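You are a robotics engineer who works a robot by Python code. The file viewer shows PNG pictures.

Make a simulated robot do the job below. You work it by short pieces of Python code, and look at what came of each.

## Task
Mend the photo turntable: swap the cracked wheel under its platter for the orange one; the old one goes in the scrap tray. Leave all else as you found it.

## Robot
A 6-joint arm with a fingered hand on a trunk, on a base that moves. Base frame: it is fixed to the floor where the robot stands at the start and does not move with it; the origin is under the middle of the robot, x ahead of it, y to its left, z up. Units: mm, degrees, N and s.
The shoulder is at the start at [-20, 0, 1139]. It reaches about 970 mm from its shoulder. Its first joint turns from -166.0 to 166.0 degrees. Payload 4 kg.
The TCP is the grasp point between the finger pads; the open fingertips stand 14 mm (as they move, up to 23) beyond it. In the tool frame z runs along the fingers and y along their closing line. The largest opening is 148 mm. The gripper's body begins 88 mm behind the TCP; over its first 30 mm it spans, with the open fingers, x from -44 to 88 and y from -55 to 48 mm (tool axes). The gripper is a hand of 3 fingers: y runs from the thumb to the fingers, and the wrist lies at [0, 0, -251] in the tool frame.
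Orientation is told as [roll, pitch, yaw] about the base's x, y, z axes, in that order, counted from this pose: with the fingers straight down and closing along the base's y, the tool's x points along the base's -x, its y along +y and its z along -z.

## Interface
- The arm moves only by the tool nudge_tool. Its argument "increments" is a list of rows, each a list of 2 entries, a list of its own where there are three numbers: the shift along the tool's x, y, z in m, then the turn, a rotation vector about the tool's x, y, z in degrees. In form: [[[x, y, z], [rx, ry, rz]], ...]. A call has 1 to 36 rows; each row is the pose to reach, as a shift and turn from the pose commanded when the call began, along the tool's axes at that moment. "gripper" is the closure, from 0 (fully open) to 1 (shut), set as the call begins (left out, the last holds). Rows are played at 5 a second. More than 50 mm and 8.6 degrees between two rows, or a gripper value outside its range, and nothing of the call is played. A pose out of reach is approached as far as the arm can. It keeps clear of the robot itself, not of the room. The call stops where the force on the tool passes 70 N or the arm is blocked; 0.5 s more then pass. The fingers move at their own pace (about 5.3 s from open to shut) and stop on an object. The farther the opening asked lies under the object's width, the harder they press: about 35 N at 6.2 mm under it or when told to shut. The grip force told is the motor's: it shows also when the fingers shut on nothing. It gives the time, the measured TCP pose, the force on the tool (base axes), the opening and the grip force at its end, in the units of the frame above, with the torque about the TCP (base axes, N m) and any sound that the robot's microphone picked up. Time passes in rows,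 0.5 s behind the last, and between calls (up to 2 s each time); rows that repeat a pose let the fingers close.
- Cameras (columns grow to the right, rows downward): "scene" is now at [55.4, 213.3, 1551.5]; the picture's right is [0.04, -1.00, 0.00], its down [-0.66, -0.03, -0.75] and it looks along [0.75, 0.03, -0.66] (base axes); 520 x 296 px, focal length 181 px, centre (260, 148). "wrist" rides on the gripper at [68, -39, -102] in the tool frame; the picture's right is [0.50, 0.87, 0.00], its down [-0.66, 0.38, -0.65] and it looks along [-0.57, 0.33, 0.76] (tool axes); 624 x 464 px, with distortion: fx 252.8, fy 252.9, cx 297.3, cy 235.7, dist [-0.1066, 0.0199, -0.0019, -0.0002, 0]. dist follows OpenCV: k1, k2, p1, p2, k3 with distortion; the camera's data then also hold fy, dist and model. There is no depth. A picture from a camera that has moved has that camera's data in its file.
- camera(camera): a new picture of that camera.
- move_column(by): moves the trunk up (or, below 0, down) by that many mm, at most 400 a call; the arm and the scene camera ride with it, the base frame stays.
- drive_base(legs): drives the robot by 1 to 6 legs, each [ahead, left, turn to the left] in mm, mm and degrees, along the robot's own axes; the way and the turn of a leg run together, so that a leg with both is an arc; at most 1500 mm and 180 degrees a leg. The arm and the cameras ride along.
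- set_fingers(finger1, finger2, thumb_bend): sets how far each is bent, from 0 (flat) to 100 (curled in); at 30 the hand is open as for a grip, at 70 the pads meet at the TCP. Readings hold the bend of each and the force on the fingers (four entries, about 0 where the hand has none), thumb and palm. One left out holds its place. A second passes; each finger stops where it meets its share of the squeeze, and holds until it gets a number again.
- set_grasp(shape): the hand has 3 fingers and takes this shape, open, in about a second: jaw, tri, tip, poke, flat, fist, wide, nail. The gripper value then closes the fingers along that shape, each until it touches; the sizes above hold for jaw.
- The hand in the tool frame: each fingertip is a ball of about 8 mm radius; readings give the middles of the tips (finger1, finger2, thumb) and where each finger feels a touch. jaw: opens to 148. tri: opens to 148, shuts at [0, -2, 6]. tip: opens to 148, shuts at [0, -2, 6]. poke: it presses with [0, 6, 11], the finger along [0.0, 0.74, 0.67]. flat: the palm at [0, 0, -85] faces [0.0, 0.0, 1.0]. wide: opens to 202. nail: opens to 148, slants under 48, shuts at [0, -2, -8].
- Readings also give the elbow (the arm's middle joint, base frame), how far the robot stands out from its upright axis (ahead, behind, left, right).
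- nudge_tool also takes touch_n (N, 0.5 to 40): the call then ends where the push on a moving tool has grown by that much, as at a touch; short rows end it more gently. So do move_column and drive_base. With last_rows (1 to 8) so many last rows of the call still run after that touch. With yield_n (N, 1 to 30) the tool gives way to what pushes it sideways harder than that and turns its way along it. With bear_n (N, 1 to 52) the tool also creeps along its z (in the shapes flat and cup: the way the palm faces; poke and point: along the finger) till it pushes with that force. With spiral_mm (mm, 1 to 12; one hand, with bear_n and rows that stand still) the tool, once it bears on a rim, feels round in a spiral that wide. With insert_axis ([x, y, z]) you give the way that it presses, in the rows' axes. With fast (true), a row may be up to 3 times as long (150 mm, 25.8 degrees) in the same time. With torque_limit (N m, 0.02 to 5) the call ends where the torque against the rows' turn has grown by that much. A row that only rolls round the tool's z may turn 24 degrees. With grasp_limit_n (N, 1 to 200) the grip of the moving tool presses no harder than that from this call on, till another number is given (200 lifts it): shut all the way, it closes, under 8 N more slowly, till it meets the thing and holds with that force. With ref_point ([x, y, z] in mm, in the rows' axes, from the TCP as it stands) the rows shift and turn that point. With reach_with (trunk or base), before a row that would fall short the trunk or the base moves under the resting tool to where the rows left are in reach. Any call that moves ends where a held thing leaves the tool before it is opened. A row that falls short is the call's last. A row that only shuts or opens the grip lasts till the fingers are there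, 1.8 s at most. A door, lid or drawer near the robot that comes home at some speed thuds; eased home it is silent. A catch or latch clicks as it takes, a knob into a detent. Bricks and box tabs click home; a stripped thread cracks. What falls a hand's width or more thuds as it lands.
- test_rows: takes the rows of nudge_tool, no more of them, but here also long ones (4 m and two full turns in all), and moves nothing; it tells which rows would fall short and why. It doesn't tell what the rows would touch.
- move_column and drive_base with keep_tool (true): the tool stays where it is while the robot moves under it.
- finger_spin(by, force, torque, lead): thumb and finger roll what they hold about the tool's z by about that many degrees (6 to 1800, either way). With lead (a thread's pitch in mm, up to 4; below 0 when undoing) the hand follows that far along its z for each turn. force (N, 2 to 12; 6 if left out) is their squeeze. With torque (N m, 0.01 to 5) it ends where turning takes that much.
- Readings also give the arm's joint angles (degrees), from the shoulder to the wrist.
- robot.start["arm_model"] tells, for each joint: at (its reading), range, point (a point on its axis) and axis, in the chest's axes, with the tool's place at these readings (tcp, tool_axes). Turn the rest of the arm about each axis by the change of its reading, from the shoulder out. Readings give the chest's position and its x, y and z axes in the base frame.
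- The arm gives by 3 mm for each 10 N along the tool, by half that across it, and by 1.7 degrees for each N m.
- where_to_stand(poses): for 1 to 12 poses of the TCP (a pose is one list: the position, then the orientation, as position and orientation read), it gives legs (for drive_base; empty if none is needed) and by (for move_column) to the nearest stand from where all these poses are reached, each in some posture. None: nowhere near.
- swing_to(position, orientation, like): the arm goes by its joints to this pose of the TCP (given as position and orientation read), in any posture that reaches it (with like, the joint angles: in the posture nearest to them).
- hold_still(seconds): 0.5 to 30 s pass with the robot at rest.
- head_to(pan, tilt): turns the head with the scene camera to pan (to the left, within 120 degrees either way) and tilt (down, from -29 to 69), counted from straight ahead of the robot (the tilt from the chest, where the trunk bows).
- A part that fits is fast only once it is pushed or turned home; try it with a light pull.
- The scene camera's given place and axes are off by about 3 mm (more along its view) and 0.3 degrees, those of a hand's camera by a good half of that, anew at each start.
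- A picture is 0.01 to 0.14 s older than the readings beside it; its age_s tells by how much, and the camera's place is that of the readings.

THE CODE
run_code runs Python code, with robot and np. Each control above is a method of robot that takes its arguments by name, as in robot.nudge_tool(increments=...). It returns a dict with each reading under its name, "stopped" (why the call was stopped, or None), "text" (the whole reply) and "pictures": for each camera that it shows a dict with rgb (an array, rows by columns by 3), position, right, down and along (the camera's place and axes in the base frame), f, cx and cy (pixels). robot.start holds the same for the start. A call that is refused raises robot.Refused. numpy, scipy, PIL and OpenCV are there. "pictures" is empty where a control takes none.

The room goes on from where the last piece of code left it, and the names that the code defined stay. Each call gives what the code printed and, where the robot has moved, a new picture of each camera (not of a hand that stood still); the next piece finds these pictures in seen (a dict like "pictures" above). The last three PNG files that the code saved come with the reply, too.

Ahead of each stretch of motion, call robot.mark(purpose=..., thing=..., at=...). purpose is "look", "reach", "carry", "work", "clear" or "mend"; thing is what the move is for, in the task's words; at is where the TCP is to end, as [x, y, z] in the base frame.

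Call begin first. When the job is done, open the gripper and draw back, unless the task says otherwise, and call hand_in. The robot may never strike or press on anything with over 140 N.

Request:
begin()

```text
The code runs in /workdir/runs/start0.
clock: 0.0
position: [468.7, -95.6, 1061.4]
orientation: [0.0, 0.0, 0.0]
contact_force: [-0.3, 0.1, 0.4]
ft_torque: [0.0, -0.01, -0.04]
opening: 147.8
grasp_force: 0.1
shape: jaw
bend: [30.0, 30.0, 30.0]
finger forces: [0.0, 0.0, 0.0, 0.0, 0.0, 0.1]
fingertips: [[70.9, 40.5, 5.9], [-70.8, 40.8, 6.7], [0.4, -81.9, 6.0]]
joint angles: [11.7, 17.2, 0.0, 98.6, 1.6, 57.6, -102.4]
elbow: [163.4, -29.3, 1466.9]
trunk travel left (down, up): [-287.0, 30.0]
robot x, y, heading: [2.8, -2.1, 0.0]
stands out: [551.0, 268.0, 331.0, 260.0]
chest position: [-50.7, -0.2, 1142.1]
chest axes: [[0.993, 0.0, -0.118], [0.0, 1.0, 0.0], [0.118, 0.0, 0.993]]
head pan, tilt: [2.3, 41.3]
at 0 s; pictures: scene, wrist
```

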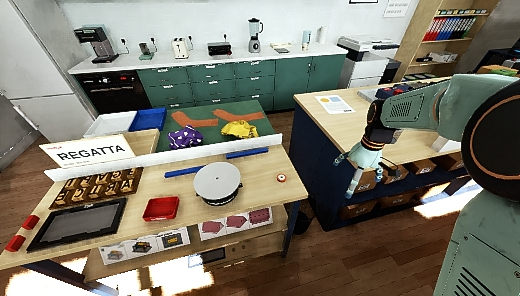

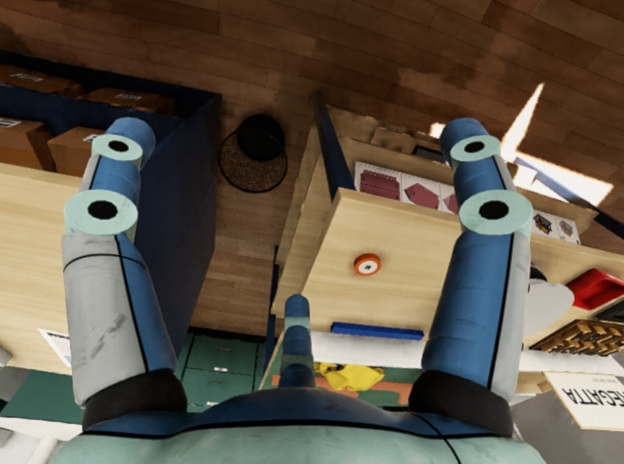

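```python
from PIL import Image
import cv2
s=robot.start
print(s.keys())
for k,v in s.items():
    if k not in('pictures','text'): print(k,v)
for c,p in s['pictures'].items():
    print(c,{k:v for k,v in p.items() if k!='rgb'})
def zoom(p,box,k,name):
    im=Image.fromarray(p['rgb']).crop(box); im=im.resize((im.width*k,im.height*k),Image.BICUBIC); im.save(name)
zoom(s['pictures']['scene'],(130,130,310,250),7,'a.png')
zoom(s['pictures']['scene'],(0,0,520,296),3,'b.png')
zoom(s['pictures']['wrist'],(300,180,624,400),4,'c.png')
```

```text
dict_keys(['stopped', 'text', 'clock', 'position', 'orientation', 'contact_force', 'ft_torque', 'opening', 'grasp_force', 'shape', 'bend', 'finger forces', 'fingertips', 'joint angles', 'elbow', 'trunk travel left (down, up)', 'robot x, y, heading', 'stands out', 'chest position', 'chest axes', 'head pan, tilt', 'pictures', 'arm_model'])
stopped None
clock 0.0
position [468.7, -95.6, 1061.4]
orientation [0.0, 0.0, 0.0]
contact_force [-0.3, 0.1, 0.4]
ft_torque [0.0, -0.01, -0.04]
opening 147.8
grasp_force 0.1
shape jaw
bend [30.0, 30.0, 30.0]
finger forces [0.0, 0.0, 0.0, 0.0, 0.0, 0.1]
fingertips [[70.9, 40.5, 5.9], [-70.8, 40.8, 6.7], [0.4, -81.9, 6.0]]
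joint angles [11.7, 17.2, 0.0, 98.6, 1.6, 57.6, -102.4]
elbow [163.4, -29.3, 1466.9]
trunk travel left (down, up) [-287.0, 30.0]
robot x, y, heading [2.8, -2.1, 0.0]
stands out [551.0, 268.0, 331.0, 260.0]
chest position [-50.7, -0.2, 1142.1]
chest axes [[0.993, 0.0, -0.118], [0.0, 1.0, 0.0], [0.118, 0.0, 0.993]]
head pan, tilt [2.3, 41.3]
arm_model {'at': [11.65, 17.16, 0.0, 98.63, 1.62, 57.56, -102.44], 'range': [[-164.0, 164.0], [-84.0, 118.0], [0.0, 0.0], [2.0, 147.0], [-164.0, 164.0], [-115.0, 115.0], [-172.0, 172.0]], 'point': [[30.0, 0.0, -167.5], [30.0, 0.0, 0.0], [62.5, -6.7, 107.3], [173.8, -29.7, 346.5], [287.5, -53.1, 332.6], [494.7, -95.8, 230.4], [503.0, -95.9, 160.9]], 'axis': [[0.0, 0.0, -1.0], [0.202, 0.9794, 0.0], [0.0, 0.0, 0.0], [0.202, 0.9794, 0.0], [0.8818, -0.1819, -0.4351], [0.214, 0.9765, 0.0255], [0.1184, 0.0, -0.993]], 'slides': [False, False, False, False, False, False, False], 'tcp': [524.4, -95.9, -18.6], 'tool_axes': [[-0.993, 0.0, -0.1184], [0.0, 1.0, 0.0], [0.1184, 0.0, -0.993]]}
scene {'position': array([  55.4,  213.3, 1551.5]), 'right': array([ 0.0399, -0.9992,  0.    ]), 'down': array([-0.6595, -0.0263, -0.7512]), 'along': array([ 0.7506,  0.0299, -0.66  ]), 'f': 180.7, 'cx': 260.0, 'cy': 148.0, 'age_s': 0.04}
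wrist {'position': array([ 400.5, -135.3, 1163.9]), 'right': array([-4.990e-01,  8.666e-01,  8.000e-04]), 'down': array([0.6556, 0.3769, 0.6543]), 'along': array([ 0.5667,  0.327 , -0.7562]), 'f': 252.8, 'cx': 297.3, 'cy': 235.7, 'fy': 252.9, 'dist': array([-0.1066,  0.0199, -0.0019, -0.0002,  0.    ]), 'model': 'radial', 'age_s': 0.037}
at 0 s; pictures: a.png, b.png, c.png
```

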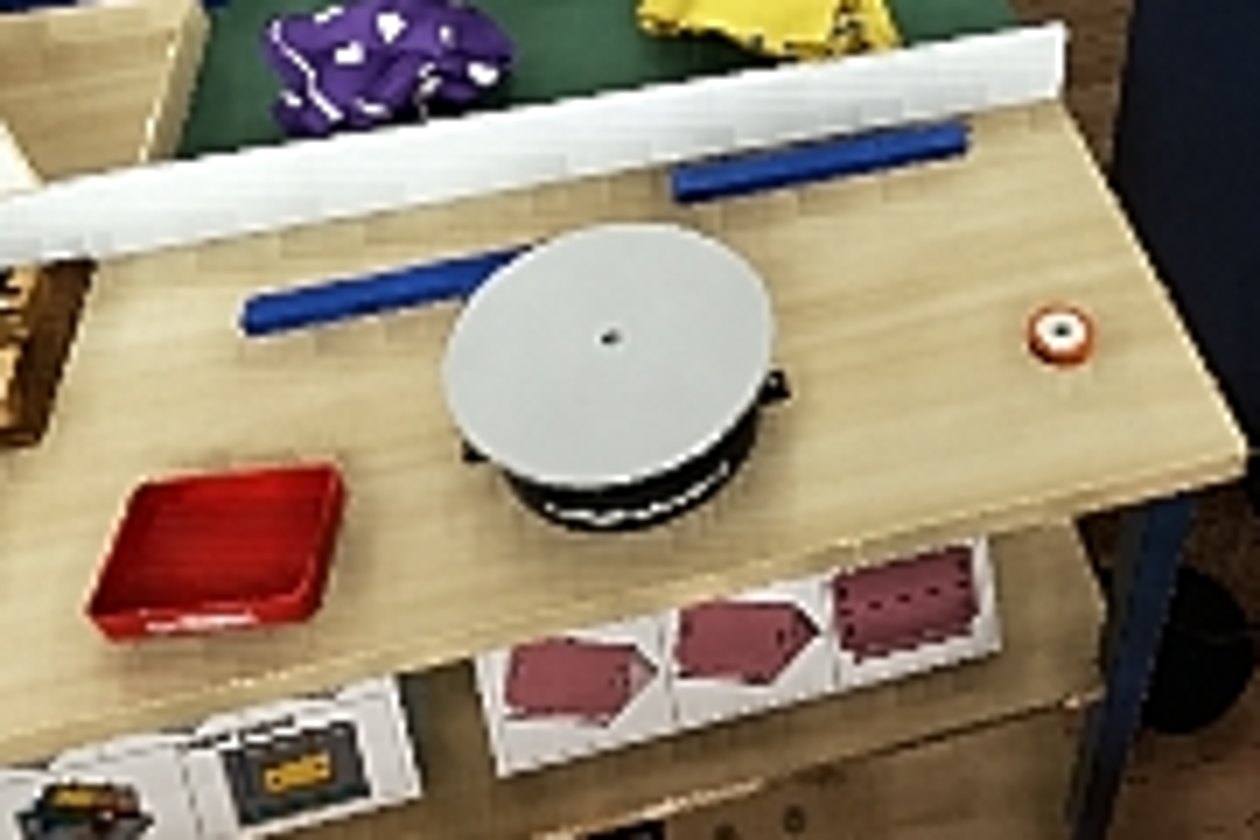

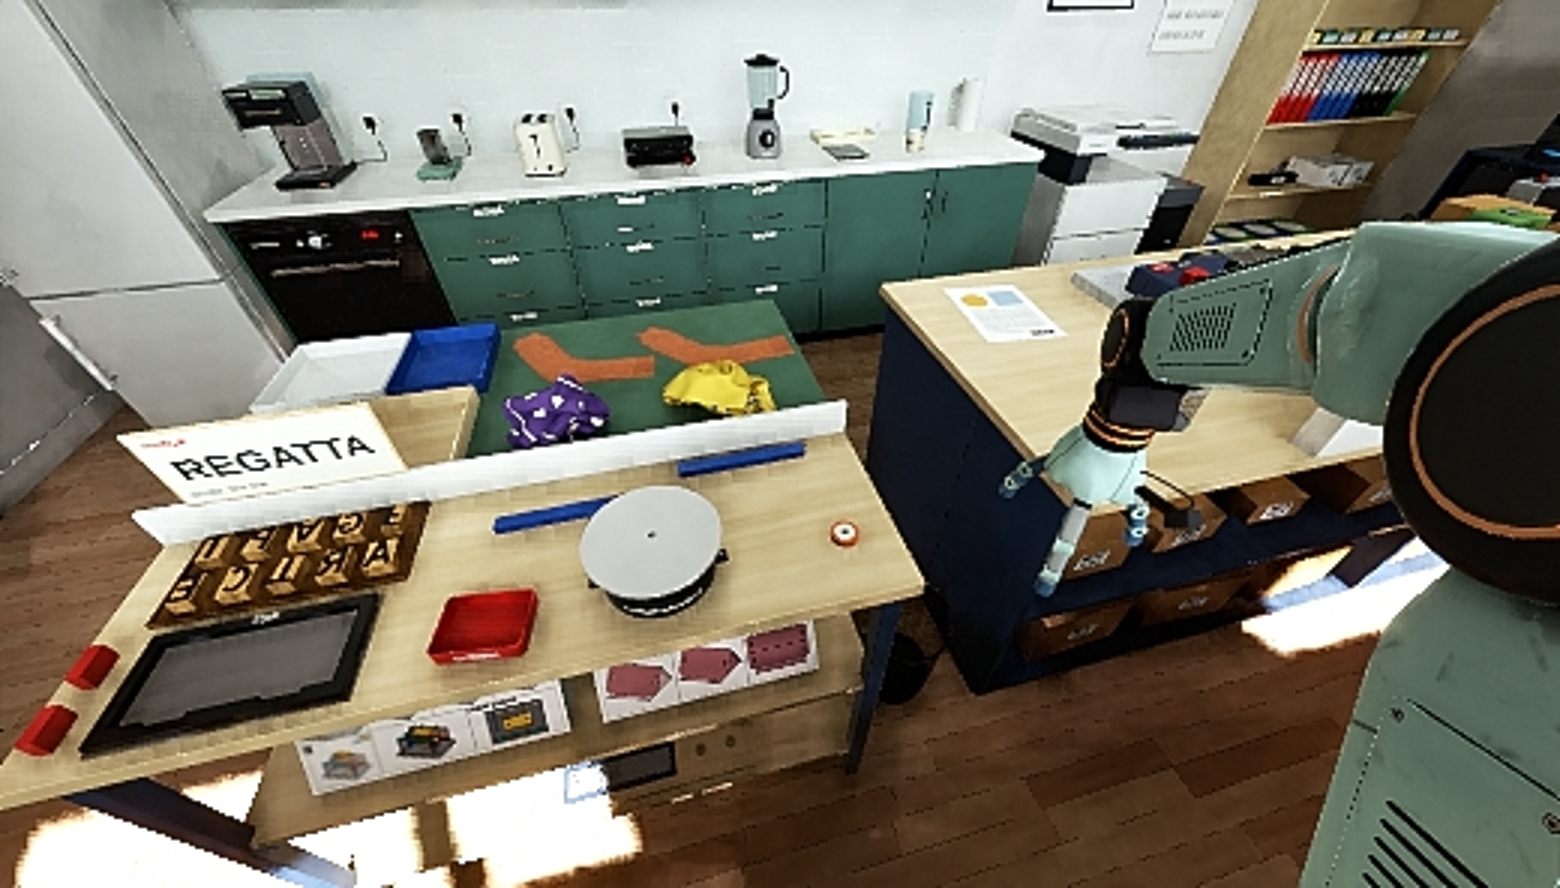

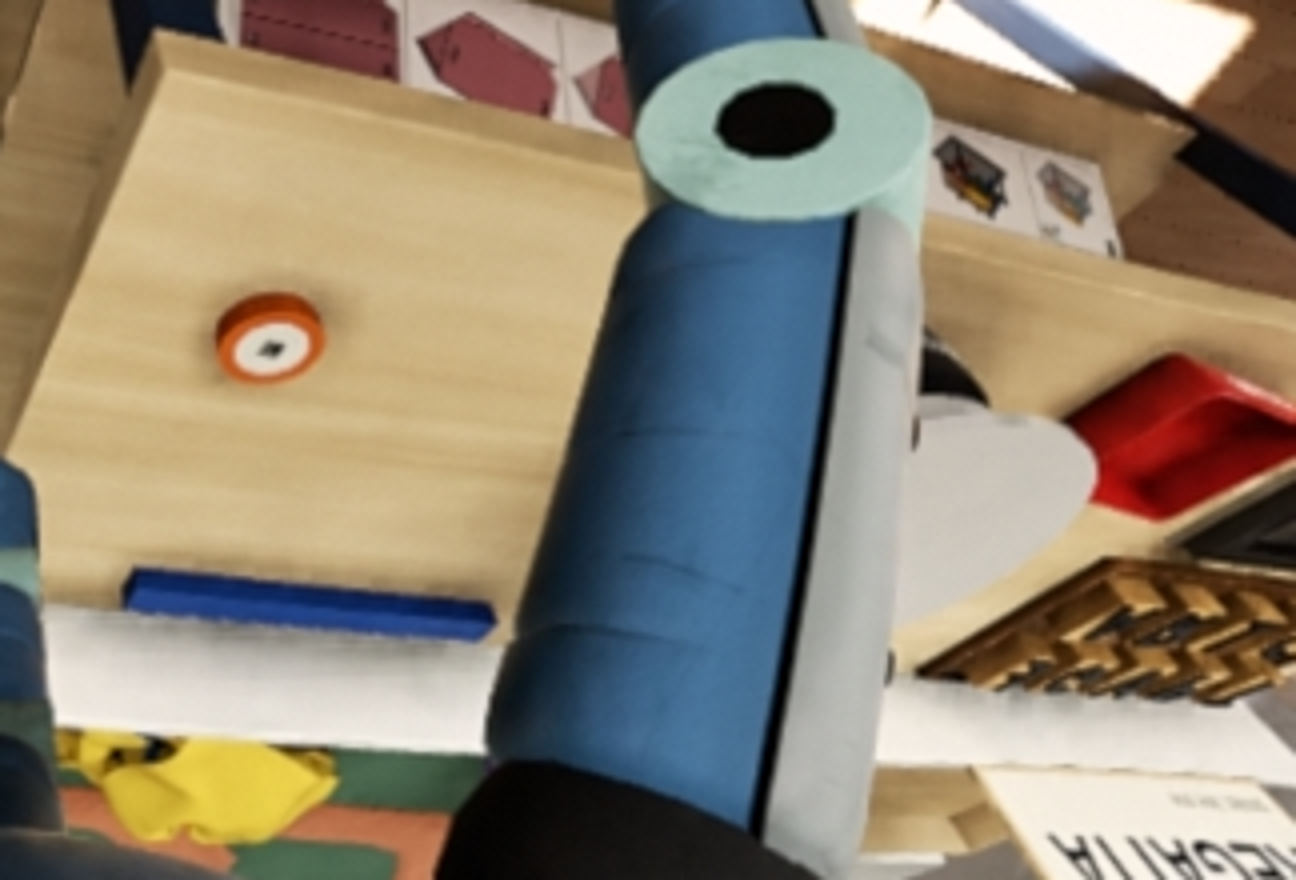

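```python
from scipy.spatial.transform import Rotation as Rot
def ray(p,u,v):
    if 'dist' in p:
        K=np.array([[p['f'],0,p['cx']],[0,p['fy'],p['cy']],[0,0,1]])
        x,y=cv2.undistortPointsIter(np.array([[[u,v]]],float),K,np.array(p['dist'],float),None,None,(3,100,1e-9))[0,0]
    else:
        x=(u-p['cx'])/p['f']; y=(v-p['cy'])/p['f']
    d=np.array(p['along'])+x*np.array(p['right'])+y*np.array(p['down'])
    return np.array(p['position'],float),d/np.linalg.norm(d)
def atz(p,u,v,z):
    o,d=ray(p,u,v); return o+d*(z-o[2])/d[2]
def tri(*obs):
    A=np.zeros((3,3));b=np.zeros(3);rs=[]
    for p,u,v in obs:
        o,d=ray(p,u,v);M=np.eye(3)-np.outer(d,d);A+=M;b+=M@o;rs.append((o,M))
    x=np.linalg.solve(A,b)
    return x.round(1),[round(float(np.linalg.norm(M@(x-o))),1) for o,M in rs]
def proj(p,X):
    X=np.atleast_2d(np.array(X,float))-p['position']
    c=np.stack([X@p['right'],X@p['down'],X@p['along']],1)
    x=c[:,0]/c[:,2];y=c[:,1]/c[:,2]
    if 'dist' in p:
        k1,k2,p1,p2,k3=p['dist'];r2=x*x+y*y;f=1+k1*r2+k2*r2*r2+k3*r2**3
        x,y=x*f+2*p1*x*y+p2*(r2+2*x*x),y*f+p1*(r2+2*y*y)+2*p2*x*y
    return np.stack([p['cx']+p['f']*x,p['cy']+p.get('fy',p['f'])*y],1)
S0=s['pictures']['scene'];W0=s['pictures']['wrist']
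def a(x,y):return (S0,130+x/7-.5,130+y/7-.5)
def c(x,y):return (W0,300+x/4-.5,180+y/4-.5)
print('wheel',tri(a(1061,330),c(272,349)))
print('corner',tri(a(1247,443),c(163,68)))
print('bar end',tri(a(966,124),c(127,590)))
print('bar end2',tri(a(673,172),c(492,620)))
for cam in ['scene','wrist']:
    r=robot.camera(camera=cam); print(r['text'], r['pictures'][cam]['rgb'].shape)
```

```text
wheel (array([623. , 133.9, 870.3]), [1.1, 1.1])
corner (array([540.6,  15.7, 857.3]), [4.4, 4.4])
bar end (array([832.3, 202.3, 869.1]), [5.2, 5.2])
bar end2 (array([755.8, 428.3, 874.3]), [8.3, 8.3])
taken (296, 520, 3)
taken (464, 624, 3)
at 0 s; pictures: none, as the robot has not moved
```

```python
def topview(p,z,x0,x1,y0,y1,k,name,grid=50):
    xs=np.arange(x1,x0,-1/k);ys=np.arange(y1,y0,-1/k)
    X,Y=np.meshgrid(xs,ys,indexing='ij')
    uv=proj(p,np.stack([X.ravel(),Y.ravel(),np.full(X.size,z)],1)).astype(np.float32)
    im=cv2.remap(p['rgb'],uv[:,0].reshape(X.shape),uv[:,1].reshape(X.shape),cv2.INTER_CUBIC)
    im=np.ascontiguousarray(im)
    if grid:
        for x in np.arange(np.ceil(x0/grid)*grid,x1,grid):
            r=int(round((x1-x)*k));cv2.putText(im,str(int(x)),(0,r),0,.4,(0,255,255),1)
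            for y in np.arange(np.ceil(y0/grid)*grid,y1,grid):
                cv2.drawMarker(im,(int(round((y1-y)*k)),r),(0,255,255),0,7,1)
        for y in np.arange(np.ceil(y0/grid)*grid,y1,grid):
            cv2.putText(im,str(int(y)),(int((y1-y)*k),10),0,.4,(0,255,255),1)
    if name: Image.fromarray(im).save(name)
    return im
topview(S0,857,350,950,-50,900,1.5,'a.png')
for z in (890,910,930,950):
    pts=np.array([atz(*a(*q),z) for q in [(443,375),(776,330),(640,223),(585,488),(480,460),(700,455),(500,270),(740,260)]])
    A=np.c_[2*pts[:,:2],np.ones(len(pts))];sol=np.linalg.lstsq(A,(pts[:,:2]**2).sum(1),rcond=None)[0]
    R=np.sqrt(sol[2]+sol[0]**2+sol[1]**2)
    wp=np.array([atz(*c(*q),z) for q in [(1097,470),(1060,535),(1000,578),(930,615),(1070,430),(1000,415)]])
    print(z,sol[:2],R,atz(*a(611,338),z),(np.linalg.norm(wp[:,:2]-sol[:2],axis=1)-R).round(1))
```

```text
890 [584.51016505 435.51682235] 110.0992248645407 [589.06427792 436.54122469 890.        ] [ 86.3 116.9 124.5 126.4  51.1  14.1]
910 [568.51288115 428.79824874] 106.77045011429175 [572.92930354 429.79167897 910.        ] [47.7 70.4 75.8 77.7 23.1 -0.4]
930 [552.51559725 422.07967512] 103.44167536404038 [556.79432915 423.04213325 930.        ] [13.5 24.8 27.2 29.1  3.9 -1.8]
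950 [536.51831335 415.3611015 ] 100.11290061379087 [540.65935476 416.29258753 950.        ] [-10.7 -17.9 -21.1 -19.   -0.2  11.5]
at 0 s; pictures: a.png
```

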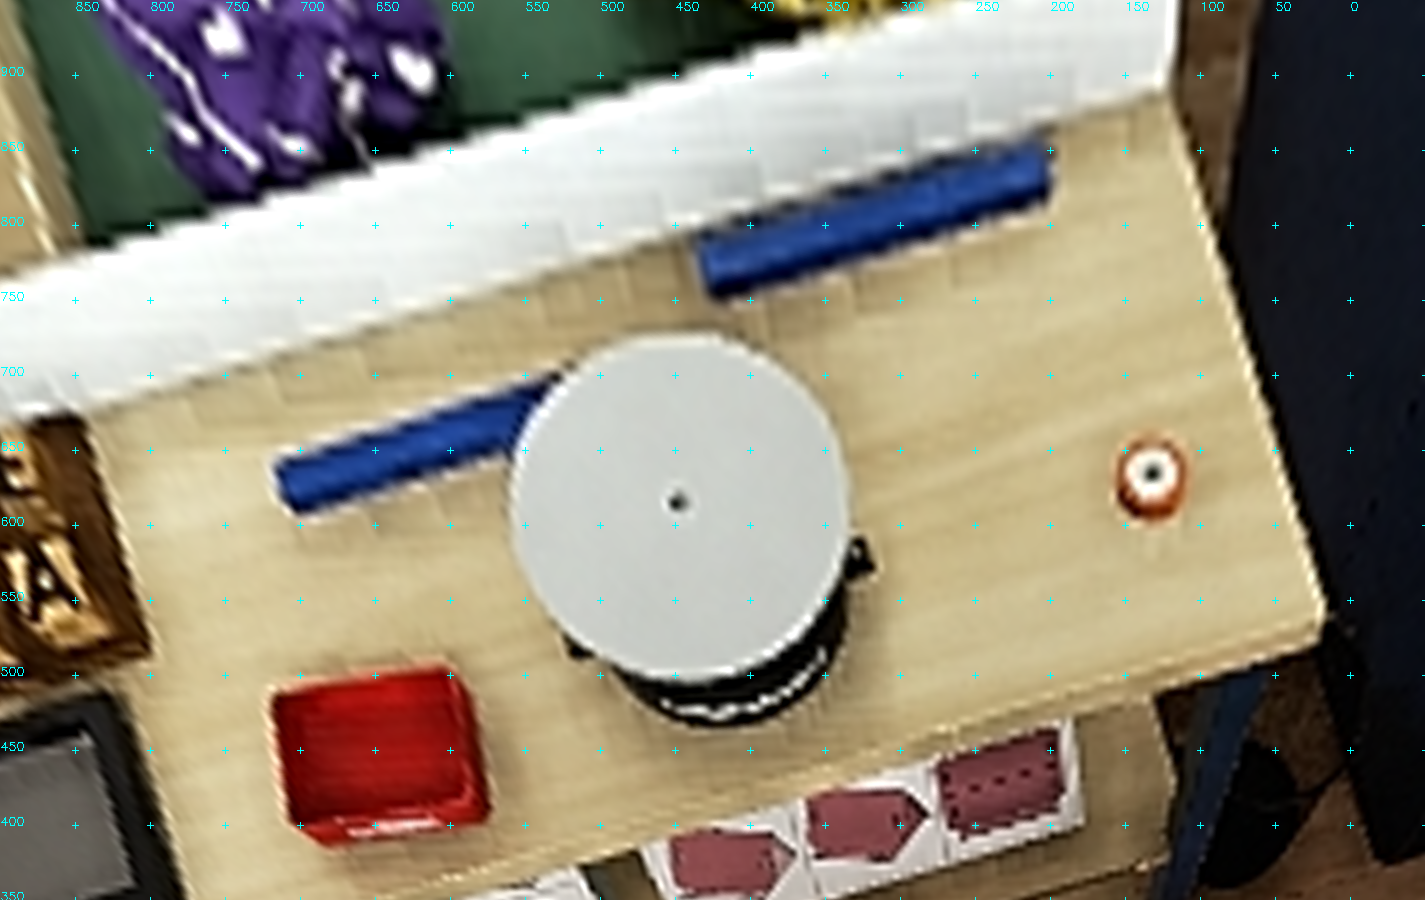

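```python
TH=np.radians(16.8);N=np.array([np.cos(TH),np.sin(TH),0]);T=np.array([-np.sin(TH),np.cos(TH),0]);Z=np.array([0,0,1.])
def nt(X):X=np.array(X,float);return np.round([X@N,X@T,X[2]],1)
def B(n,t,z):return n*N+t*T+z*Z
for k,v in dict(tt=[546,419,941],wheel=[623,134,870],tray=[445,645,857],corner=[542,17,857]).items():print(k,nt(v))
goal=B(110,225,0)-np.array([2.8,-2.1,0])
v=Rot.from_euler('z',-TH/2).apply(goal)/np.sinc(TH/2/np.pi)
print(v)
robot.mark(purpose='reach',thing='platter',at=[float(x) for x in B(576,131,1061)])
r=robot.drive_base(legs=[[float(v[0]),float(v[1]),16.8]])
print(r['text'])
```

```text
tt [643.8 243.3 941. ]
wheel [635.1 -51.8 870. ]
tray [612.4 488.9 857. ]
corner [ 523.8 -140.4  857. ]
[ 73.75200511 242.00792642   0.        ]
clock: 2.8
position: [514.5, 291.3, 1061.5]
orientation: [0.0, -0.1, 16.8]
contact_force: [-0.4, -0.3, -0.1]
ft_torque: [0.0, -0.02, -0.02]
opening: 147.8
grasp_force: 0.0
shape: jaw
bend: [30.0, 30.0, 30.0]
finger forces: [0.0, 0.1, 0.0, 0.0, 0.0, 0.1]
fingertips: [[70.9, 40.5, 5.9], [-70.8, 40.8, 6.7], [0.4, -81.9, 6.0]]
joint angles: [11.7, 17.2, 0.0, 98.6, 1.6, 57.6, -102.4]
elbow: [205.2, 266.2, 1468.4]
trunk travel left (down, up): [-287.0, 30.0]
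robot x, y, heading: [36.1, 245.1, 16.8]
stands out: [551.0, 268.0, 330.0, 260.0]
chest position: [-10.3, 231.7, 1142.2]
chest axes: [[0.9504, 0.2877, -0.118], [-0.2897, 0.9571, 0.0004], [0.1131, 0.0338, 0.993]]
head pan, tilt: [2.3, 41.3]
at 3 s; pictures: scene, wrist
```

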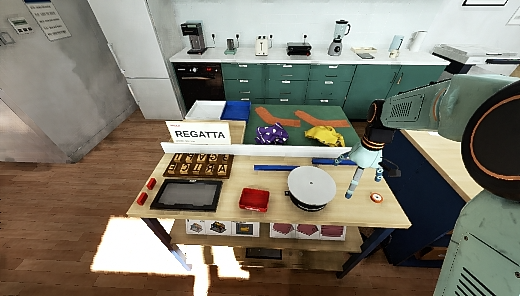

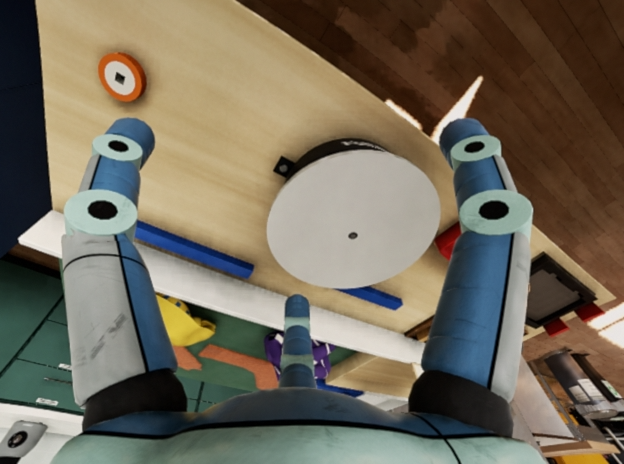

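```python
def avgpic(cam,n=6):
    ps=[robot.camera(camera=cam)['pictures'][cam] for i in range(n)]
    p=dict(ps[-1]);p['rgb']=np.mean([q['rgb'] for q in ps],0).round().astype(np.uint8);return p
S1=avgpic('scene');W1=avgpic('wrist')
print(np.abs(W1['rgb'].astype(int)-seen['wrist']['rgb']).mean())
zoom(W1,(250,120,460,320),6,'a.png')
zoom(W1,(80,40,170,120),10,'b.png')
zoom(S1,(230,140,420,240),7,'c.png')
```

```text
5.843484057250221
at 3 s; pictures: a.png, b.png, c.png
```

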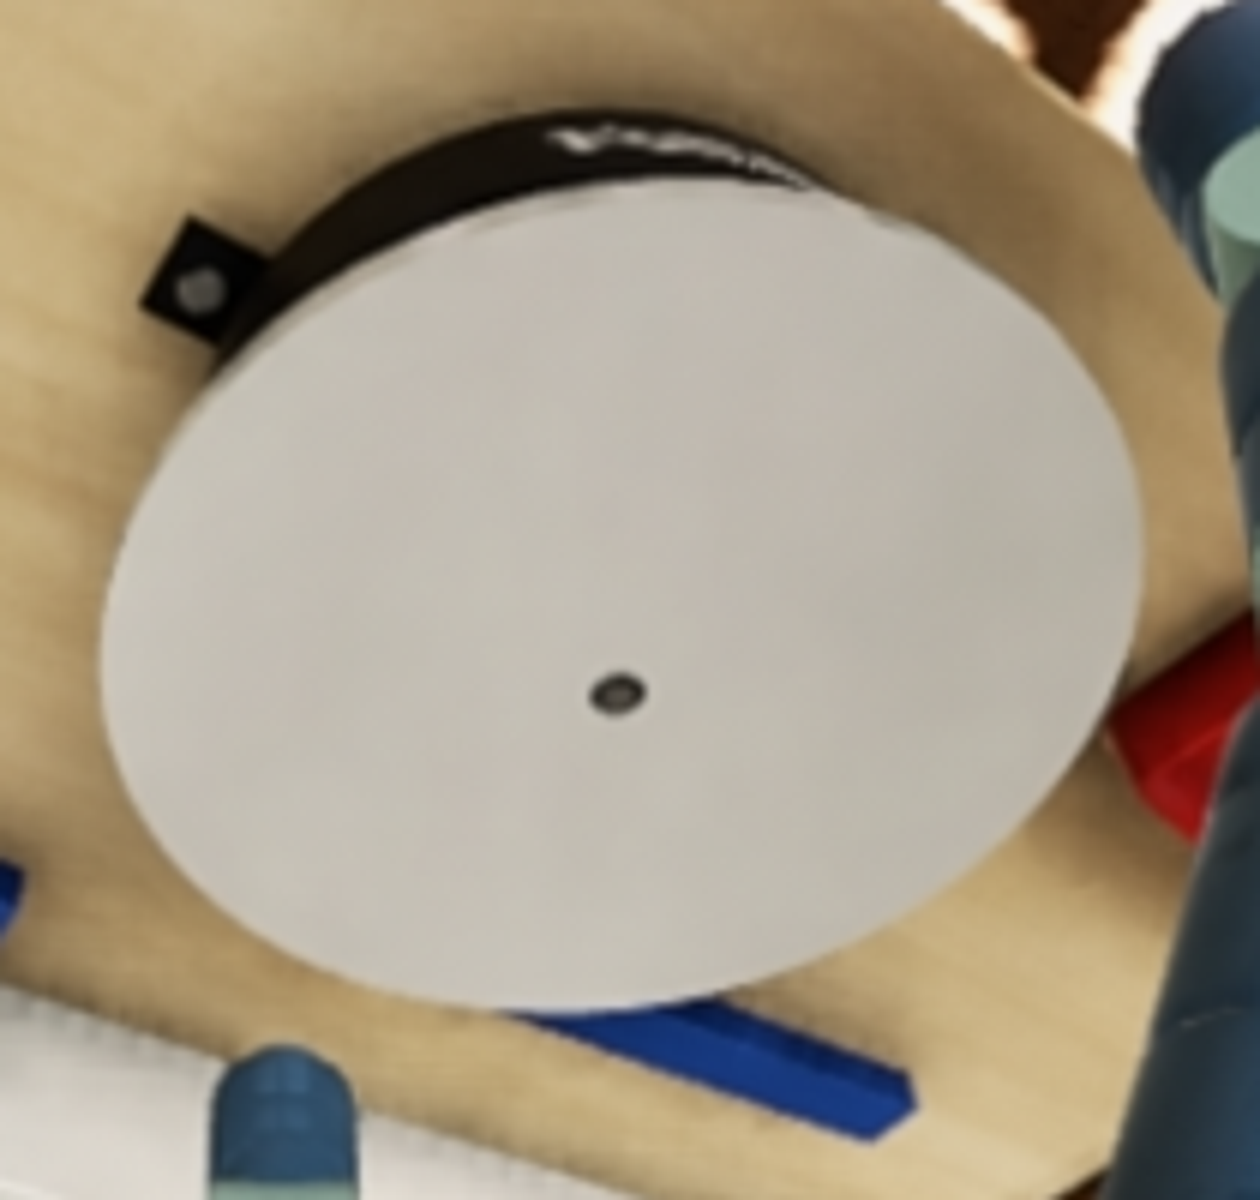

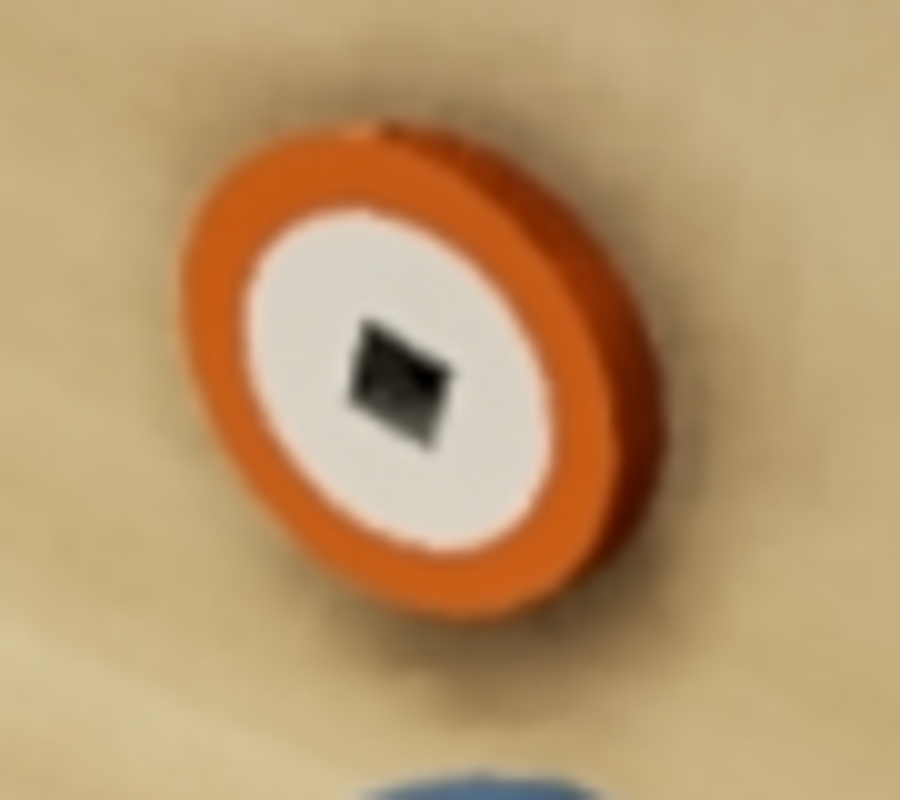

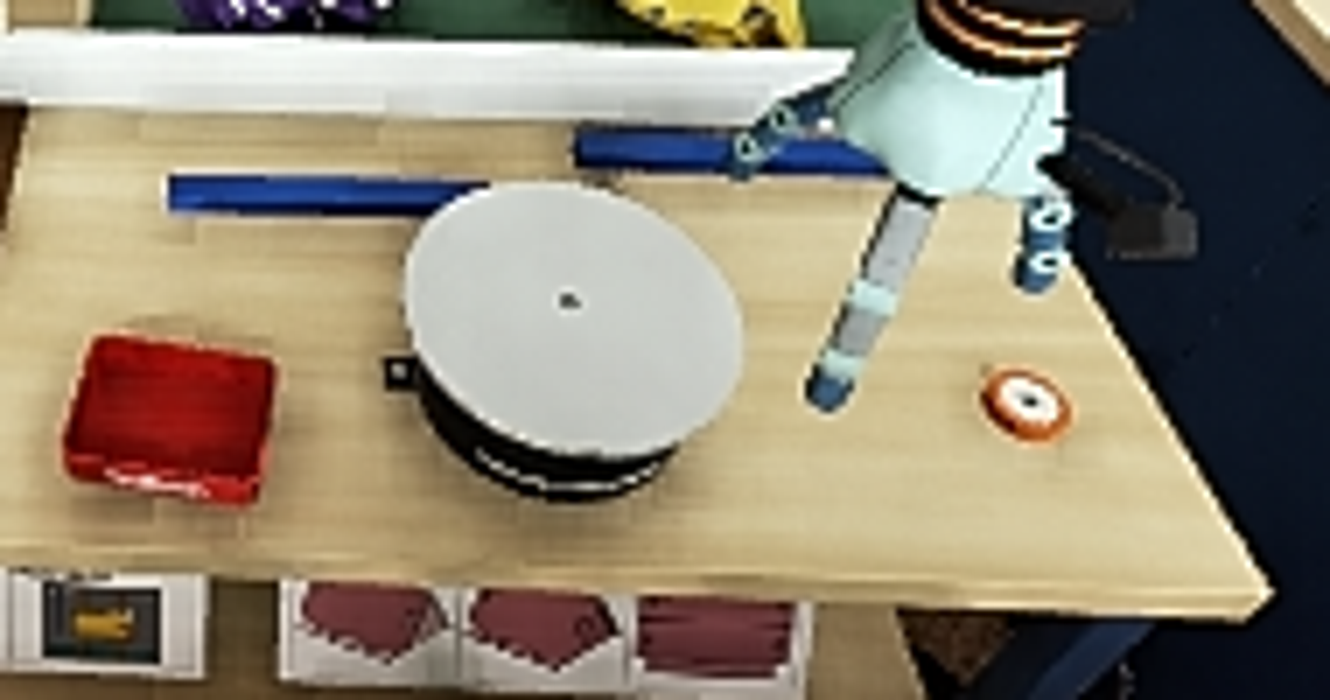

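```python
def zz(p,x0,y0,k):return lambda x,y:(p,x0+x/k-.5,y0+y/k-.5)
a1=zz(W1,250,120,6);b1=zz(W1,80,40,10);c1=zz(S1,230,140,7)
def pr(n,t):print(n,t[0],nt(t[0]),t[1])
pr('hub',tri(a1(617,693),c1(569,300),a(611,338)))
pr('wheel',tri(b1(400,383),c1(1029,400),a(1061,330),c(272,349)))
pr('wheel w',tri(b1(400,383),c(272,349)))
pr('lug',tri(a1(201,290),a(777,385)))
pr('lug2',tri(c1(400,372),a(476,450)))
pr('bar l',tri(a1(875,1142),c1(168,175),a(246,298)))
pr('bar r',tri((W1,253.5,267),c1(575,145),a(673,185),c(494,622)))
def circ(pts):
    pts=np.array(pts);A=np.c_[2*pts[:,:2],np.ones(len(pts))];sol=np.linalg.lstsq(A,(pts[:,:2]**2).sum(1),rcond=None)[0]
    R=np.sqrt(sol[2]+sol[0]**2+sol[1]**2);return sol[:2],R,np.std(np.linalg.norm(pts[:,:2]-sol[:2],axis=1)-R)
def tv(p,z,n0,n1,t0,t1,k,name=None,grid=50):
    ns=np.arange(n1,n0,-1/k);ts=np.arange(t1,t0,-1/k)
    X,Y=np.meshgrid(ns,ts,indexing='ij')
    P=X.ravel()[:,None]*N+Y.ravel()[:,None]*T+z*Z
    uv=proj(p,P).astype(np.float32)
    uv[(P-p['position'])@p['along']<=0.35*np.linalg.norm(P-p['position'],axis=1)]=-9
    im=np.ascontiguousarray(cv2.remap(p['rgb'],uv[:,0].reshape(X.shape),uv[:,1].reshape(X.shape),cv2.INTER_CUBIC))
    if grid:
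        for x in np.arange(np.ceil(n0/grid)*grid,n1,grid):
            r=int(round((n1-x)*k));cv2.putText(im,str(int(x)),(0,r),0,.4,(0,255,255),1)
            for y in np.arange(np.ceil(t0/grid)*grid,t1,grid):
                cv2.drawMarker(im,(int(round((t1-y)*k)),r),(0,255,255),0,7,1)
        for y in np.arange(np.ceil(t0/grid)*grid,t1,grid):
            cv2.putText(im,str(int(y)),(int((t1-y)*k),10),0,.4,(0,255,255),1)
    if name: Image.fromarray(im).save(name)
    return im
tv(W1,940,520,770,120,370,4,'a.png',25)
tv(W1,857,490,920,-170,600,1.8,'b.png')
tv(S1,857,490,920,-170,700,1.6,'c.png');
```

```text
hub [546.2 420.2 941.5] [644.3 244.4 941.5] [2.5, 2.1, 1.6]
wheel [621.7 133.5 871.1] [633.8 -51.9 871.1] [3.1, 2.3, 1.7, 0.8]
wheel w [619.6 131.6 871.8] [631.2 -53.1 871.8] [0.7, 0.7]
lug [567.8 324.5 873.7] [637.4 146.5 873.7] [0.7, 0.7]
lug2 [516.  510.8 866.8] [641.6 339.9 866.8] [1.5, 1.5]
bar l [622.8 707.  876.4] [800.6 496.8 876.4] [2.1, 2.0, 3.1]
bar r [750.7 428.3 869.8] [842.5 193.  869.8] [10.0, 6.1, 5.1, 1.6]
at 3 s; pictures: a.png, b.png, c.png
```

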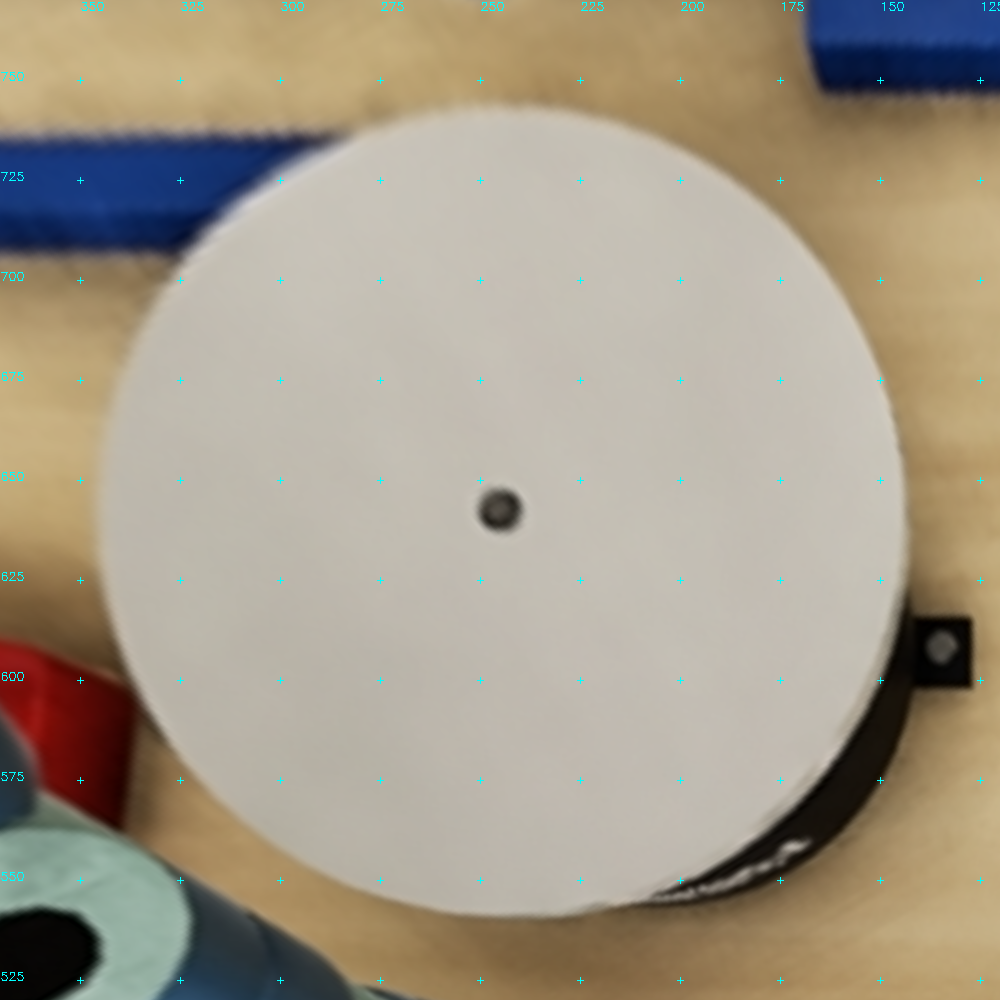

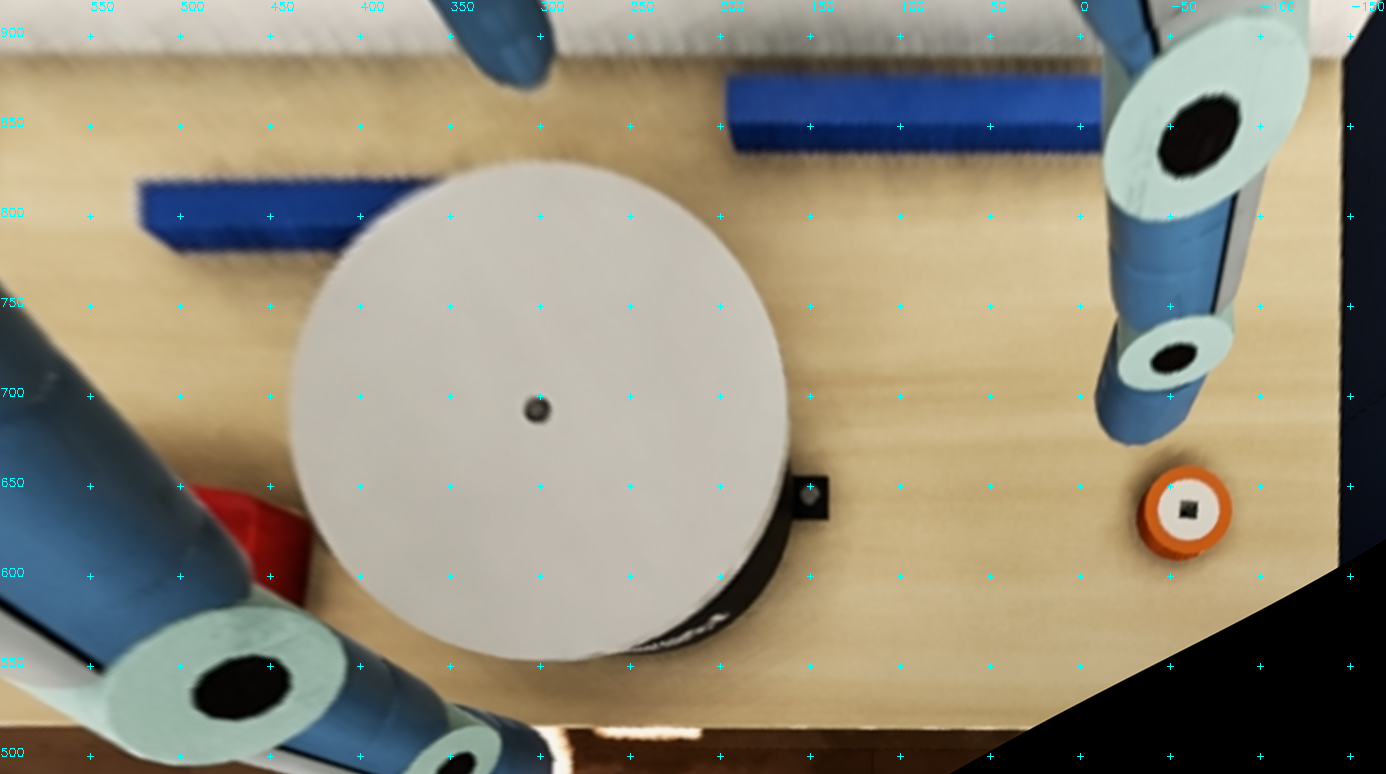

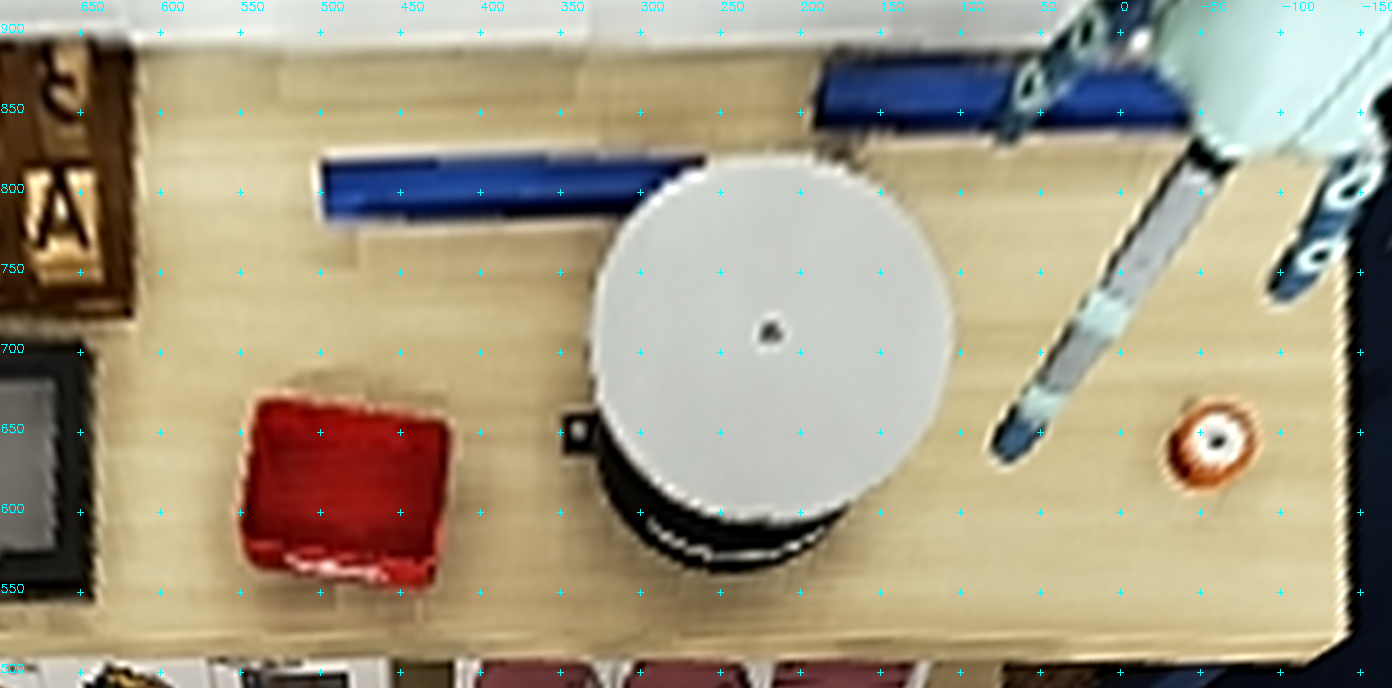

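```python
robot.mark(purpose='reach',thing='platter',at=[546,420,990])
r=robot.set_grasp(shape='wide');print(r['text'])
```

```text
clock: 3.7
position: [513.5, 292.0, 1061.9]
orientation: [0.0, -0.1, 16.8]
contact_force: [-0.5, 1.2, 0.6]
ft_torque: [0.01, -0.01, -0.02]
opening: 200.6
grasp_force: 0.1
shape: wide
bend: [5.0, 5.0, 0.0]
finger forces: [0.0, 0.0, 0.1, 0.1, 0.0, 0.0]
fingertips: [[94.7, 55.4, -11.7], [-94.7, 55.6, -10.9], [0.4, -108.3, -13.2]]
joint angles: [11.7, 17.2, 0.0, 98.6, 1.6, 57.6, -102.4]
elbow: [205.2, 266.2, 1468.4]
trunk travel left (down, up): [-287.0, 30.0]
robot x, y, heading: [36.1, 245.5, 16.8]
stands out: [577.0, 268.0, 331.0, 260.0]
chest position: [-10.3, 233.8, 1141.9]
chest axes: [[0.9504, 0.2878, -0.118], [-0.2898, 0.9571, 0.0], [0.1129, 0.0342, 0.993]]
head pan, tilt: [2.3, 41.3]
at 4 s; pictures: scene, wrist
```

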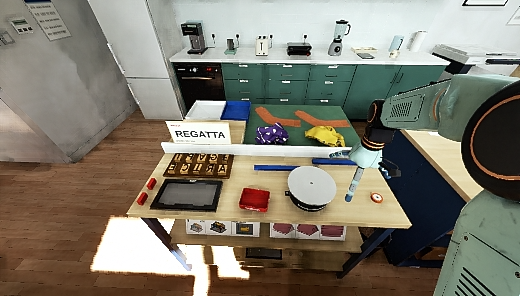

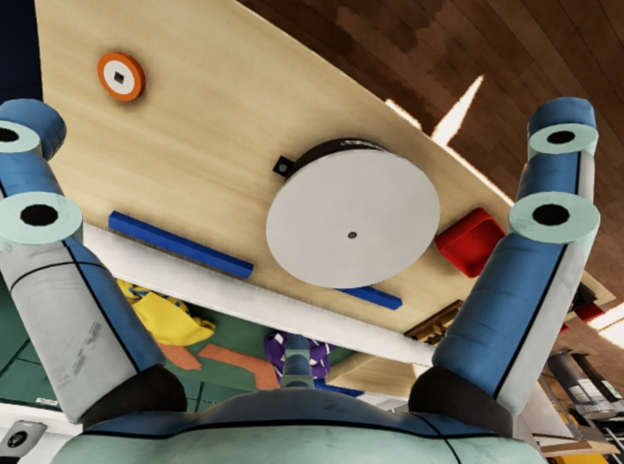

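```python
def Rtool(o):return Rot.from_euler('xyz',o,degrees=True).as_matrix()@np.diag([-1.,1,-1])
def tool_cam(p,pos,o):
    R=Rtool(o);q=dict(p);q['position']=R.T@(np.array(p['position'])-pos)
    for k in('right','down','along'):q[k]=R.T@np.array(p[k])
    return q
WT=tool_cam(W0,np.array(s['position']),s['orientation']);print({k:WT[k] for k in('position','right','down','along')})
def onplane(p,u,v,n,d0):
    o,d=ray(p,u,v);return o+d*(d0-o@n)/(d@n)
for off in (8,9,10):
    print(off,[onplane(WT,u,v,np.array([1.,0,0]),off).round(1) for u,v in [(101,209),(117,146),(36,214),(4,134)]])
S2=avgpic('scene');W2=avgpic('wrist')
zoom(S2,(270,130,420,220),9,'a.png')
zoom(W2,(400,80,624,440),3,'b.png')
p=dict(W2);g=W2['rgb'].astype(float);p['rgb']=np.clip((g-150)*4,0,255).astype(np.uint8)
zoom(p,(255,130,445,230),7,'c.png')
```

```text
{'position': array([  68.2,  -39.7, -102.5]), 'right': array([ 4.990e-01,  8.666e-01, -8.000e-04]), 'down': array([-0.6556,  0.3769, -0.6543]), 'along': array([-0.5667,  0.327 ,  0.7562])}
8 [array([  8. , -68.5, -47.5]), array([  8. , -80.7, -16.1]), array([  8. , -79.2, -57. ]), array([   8. , -104.4,  -34.2])]
9 [array([  9. , -68. , -48.4]), array([  9. , -80. , -17.5]), array([  9. , -78.5, -57.8]), array([   9. , -103.4,  -35.4])]
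10 [array([ 10. , -67.5, -49.3]), array([ 10. , -79.3, -19. ]), array([ 10. , -77.9, -58.5]), array([  10. , -102.3,  -36.5])]
at 4 s; pictures: a.png, b.png, c.png
```

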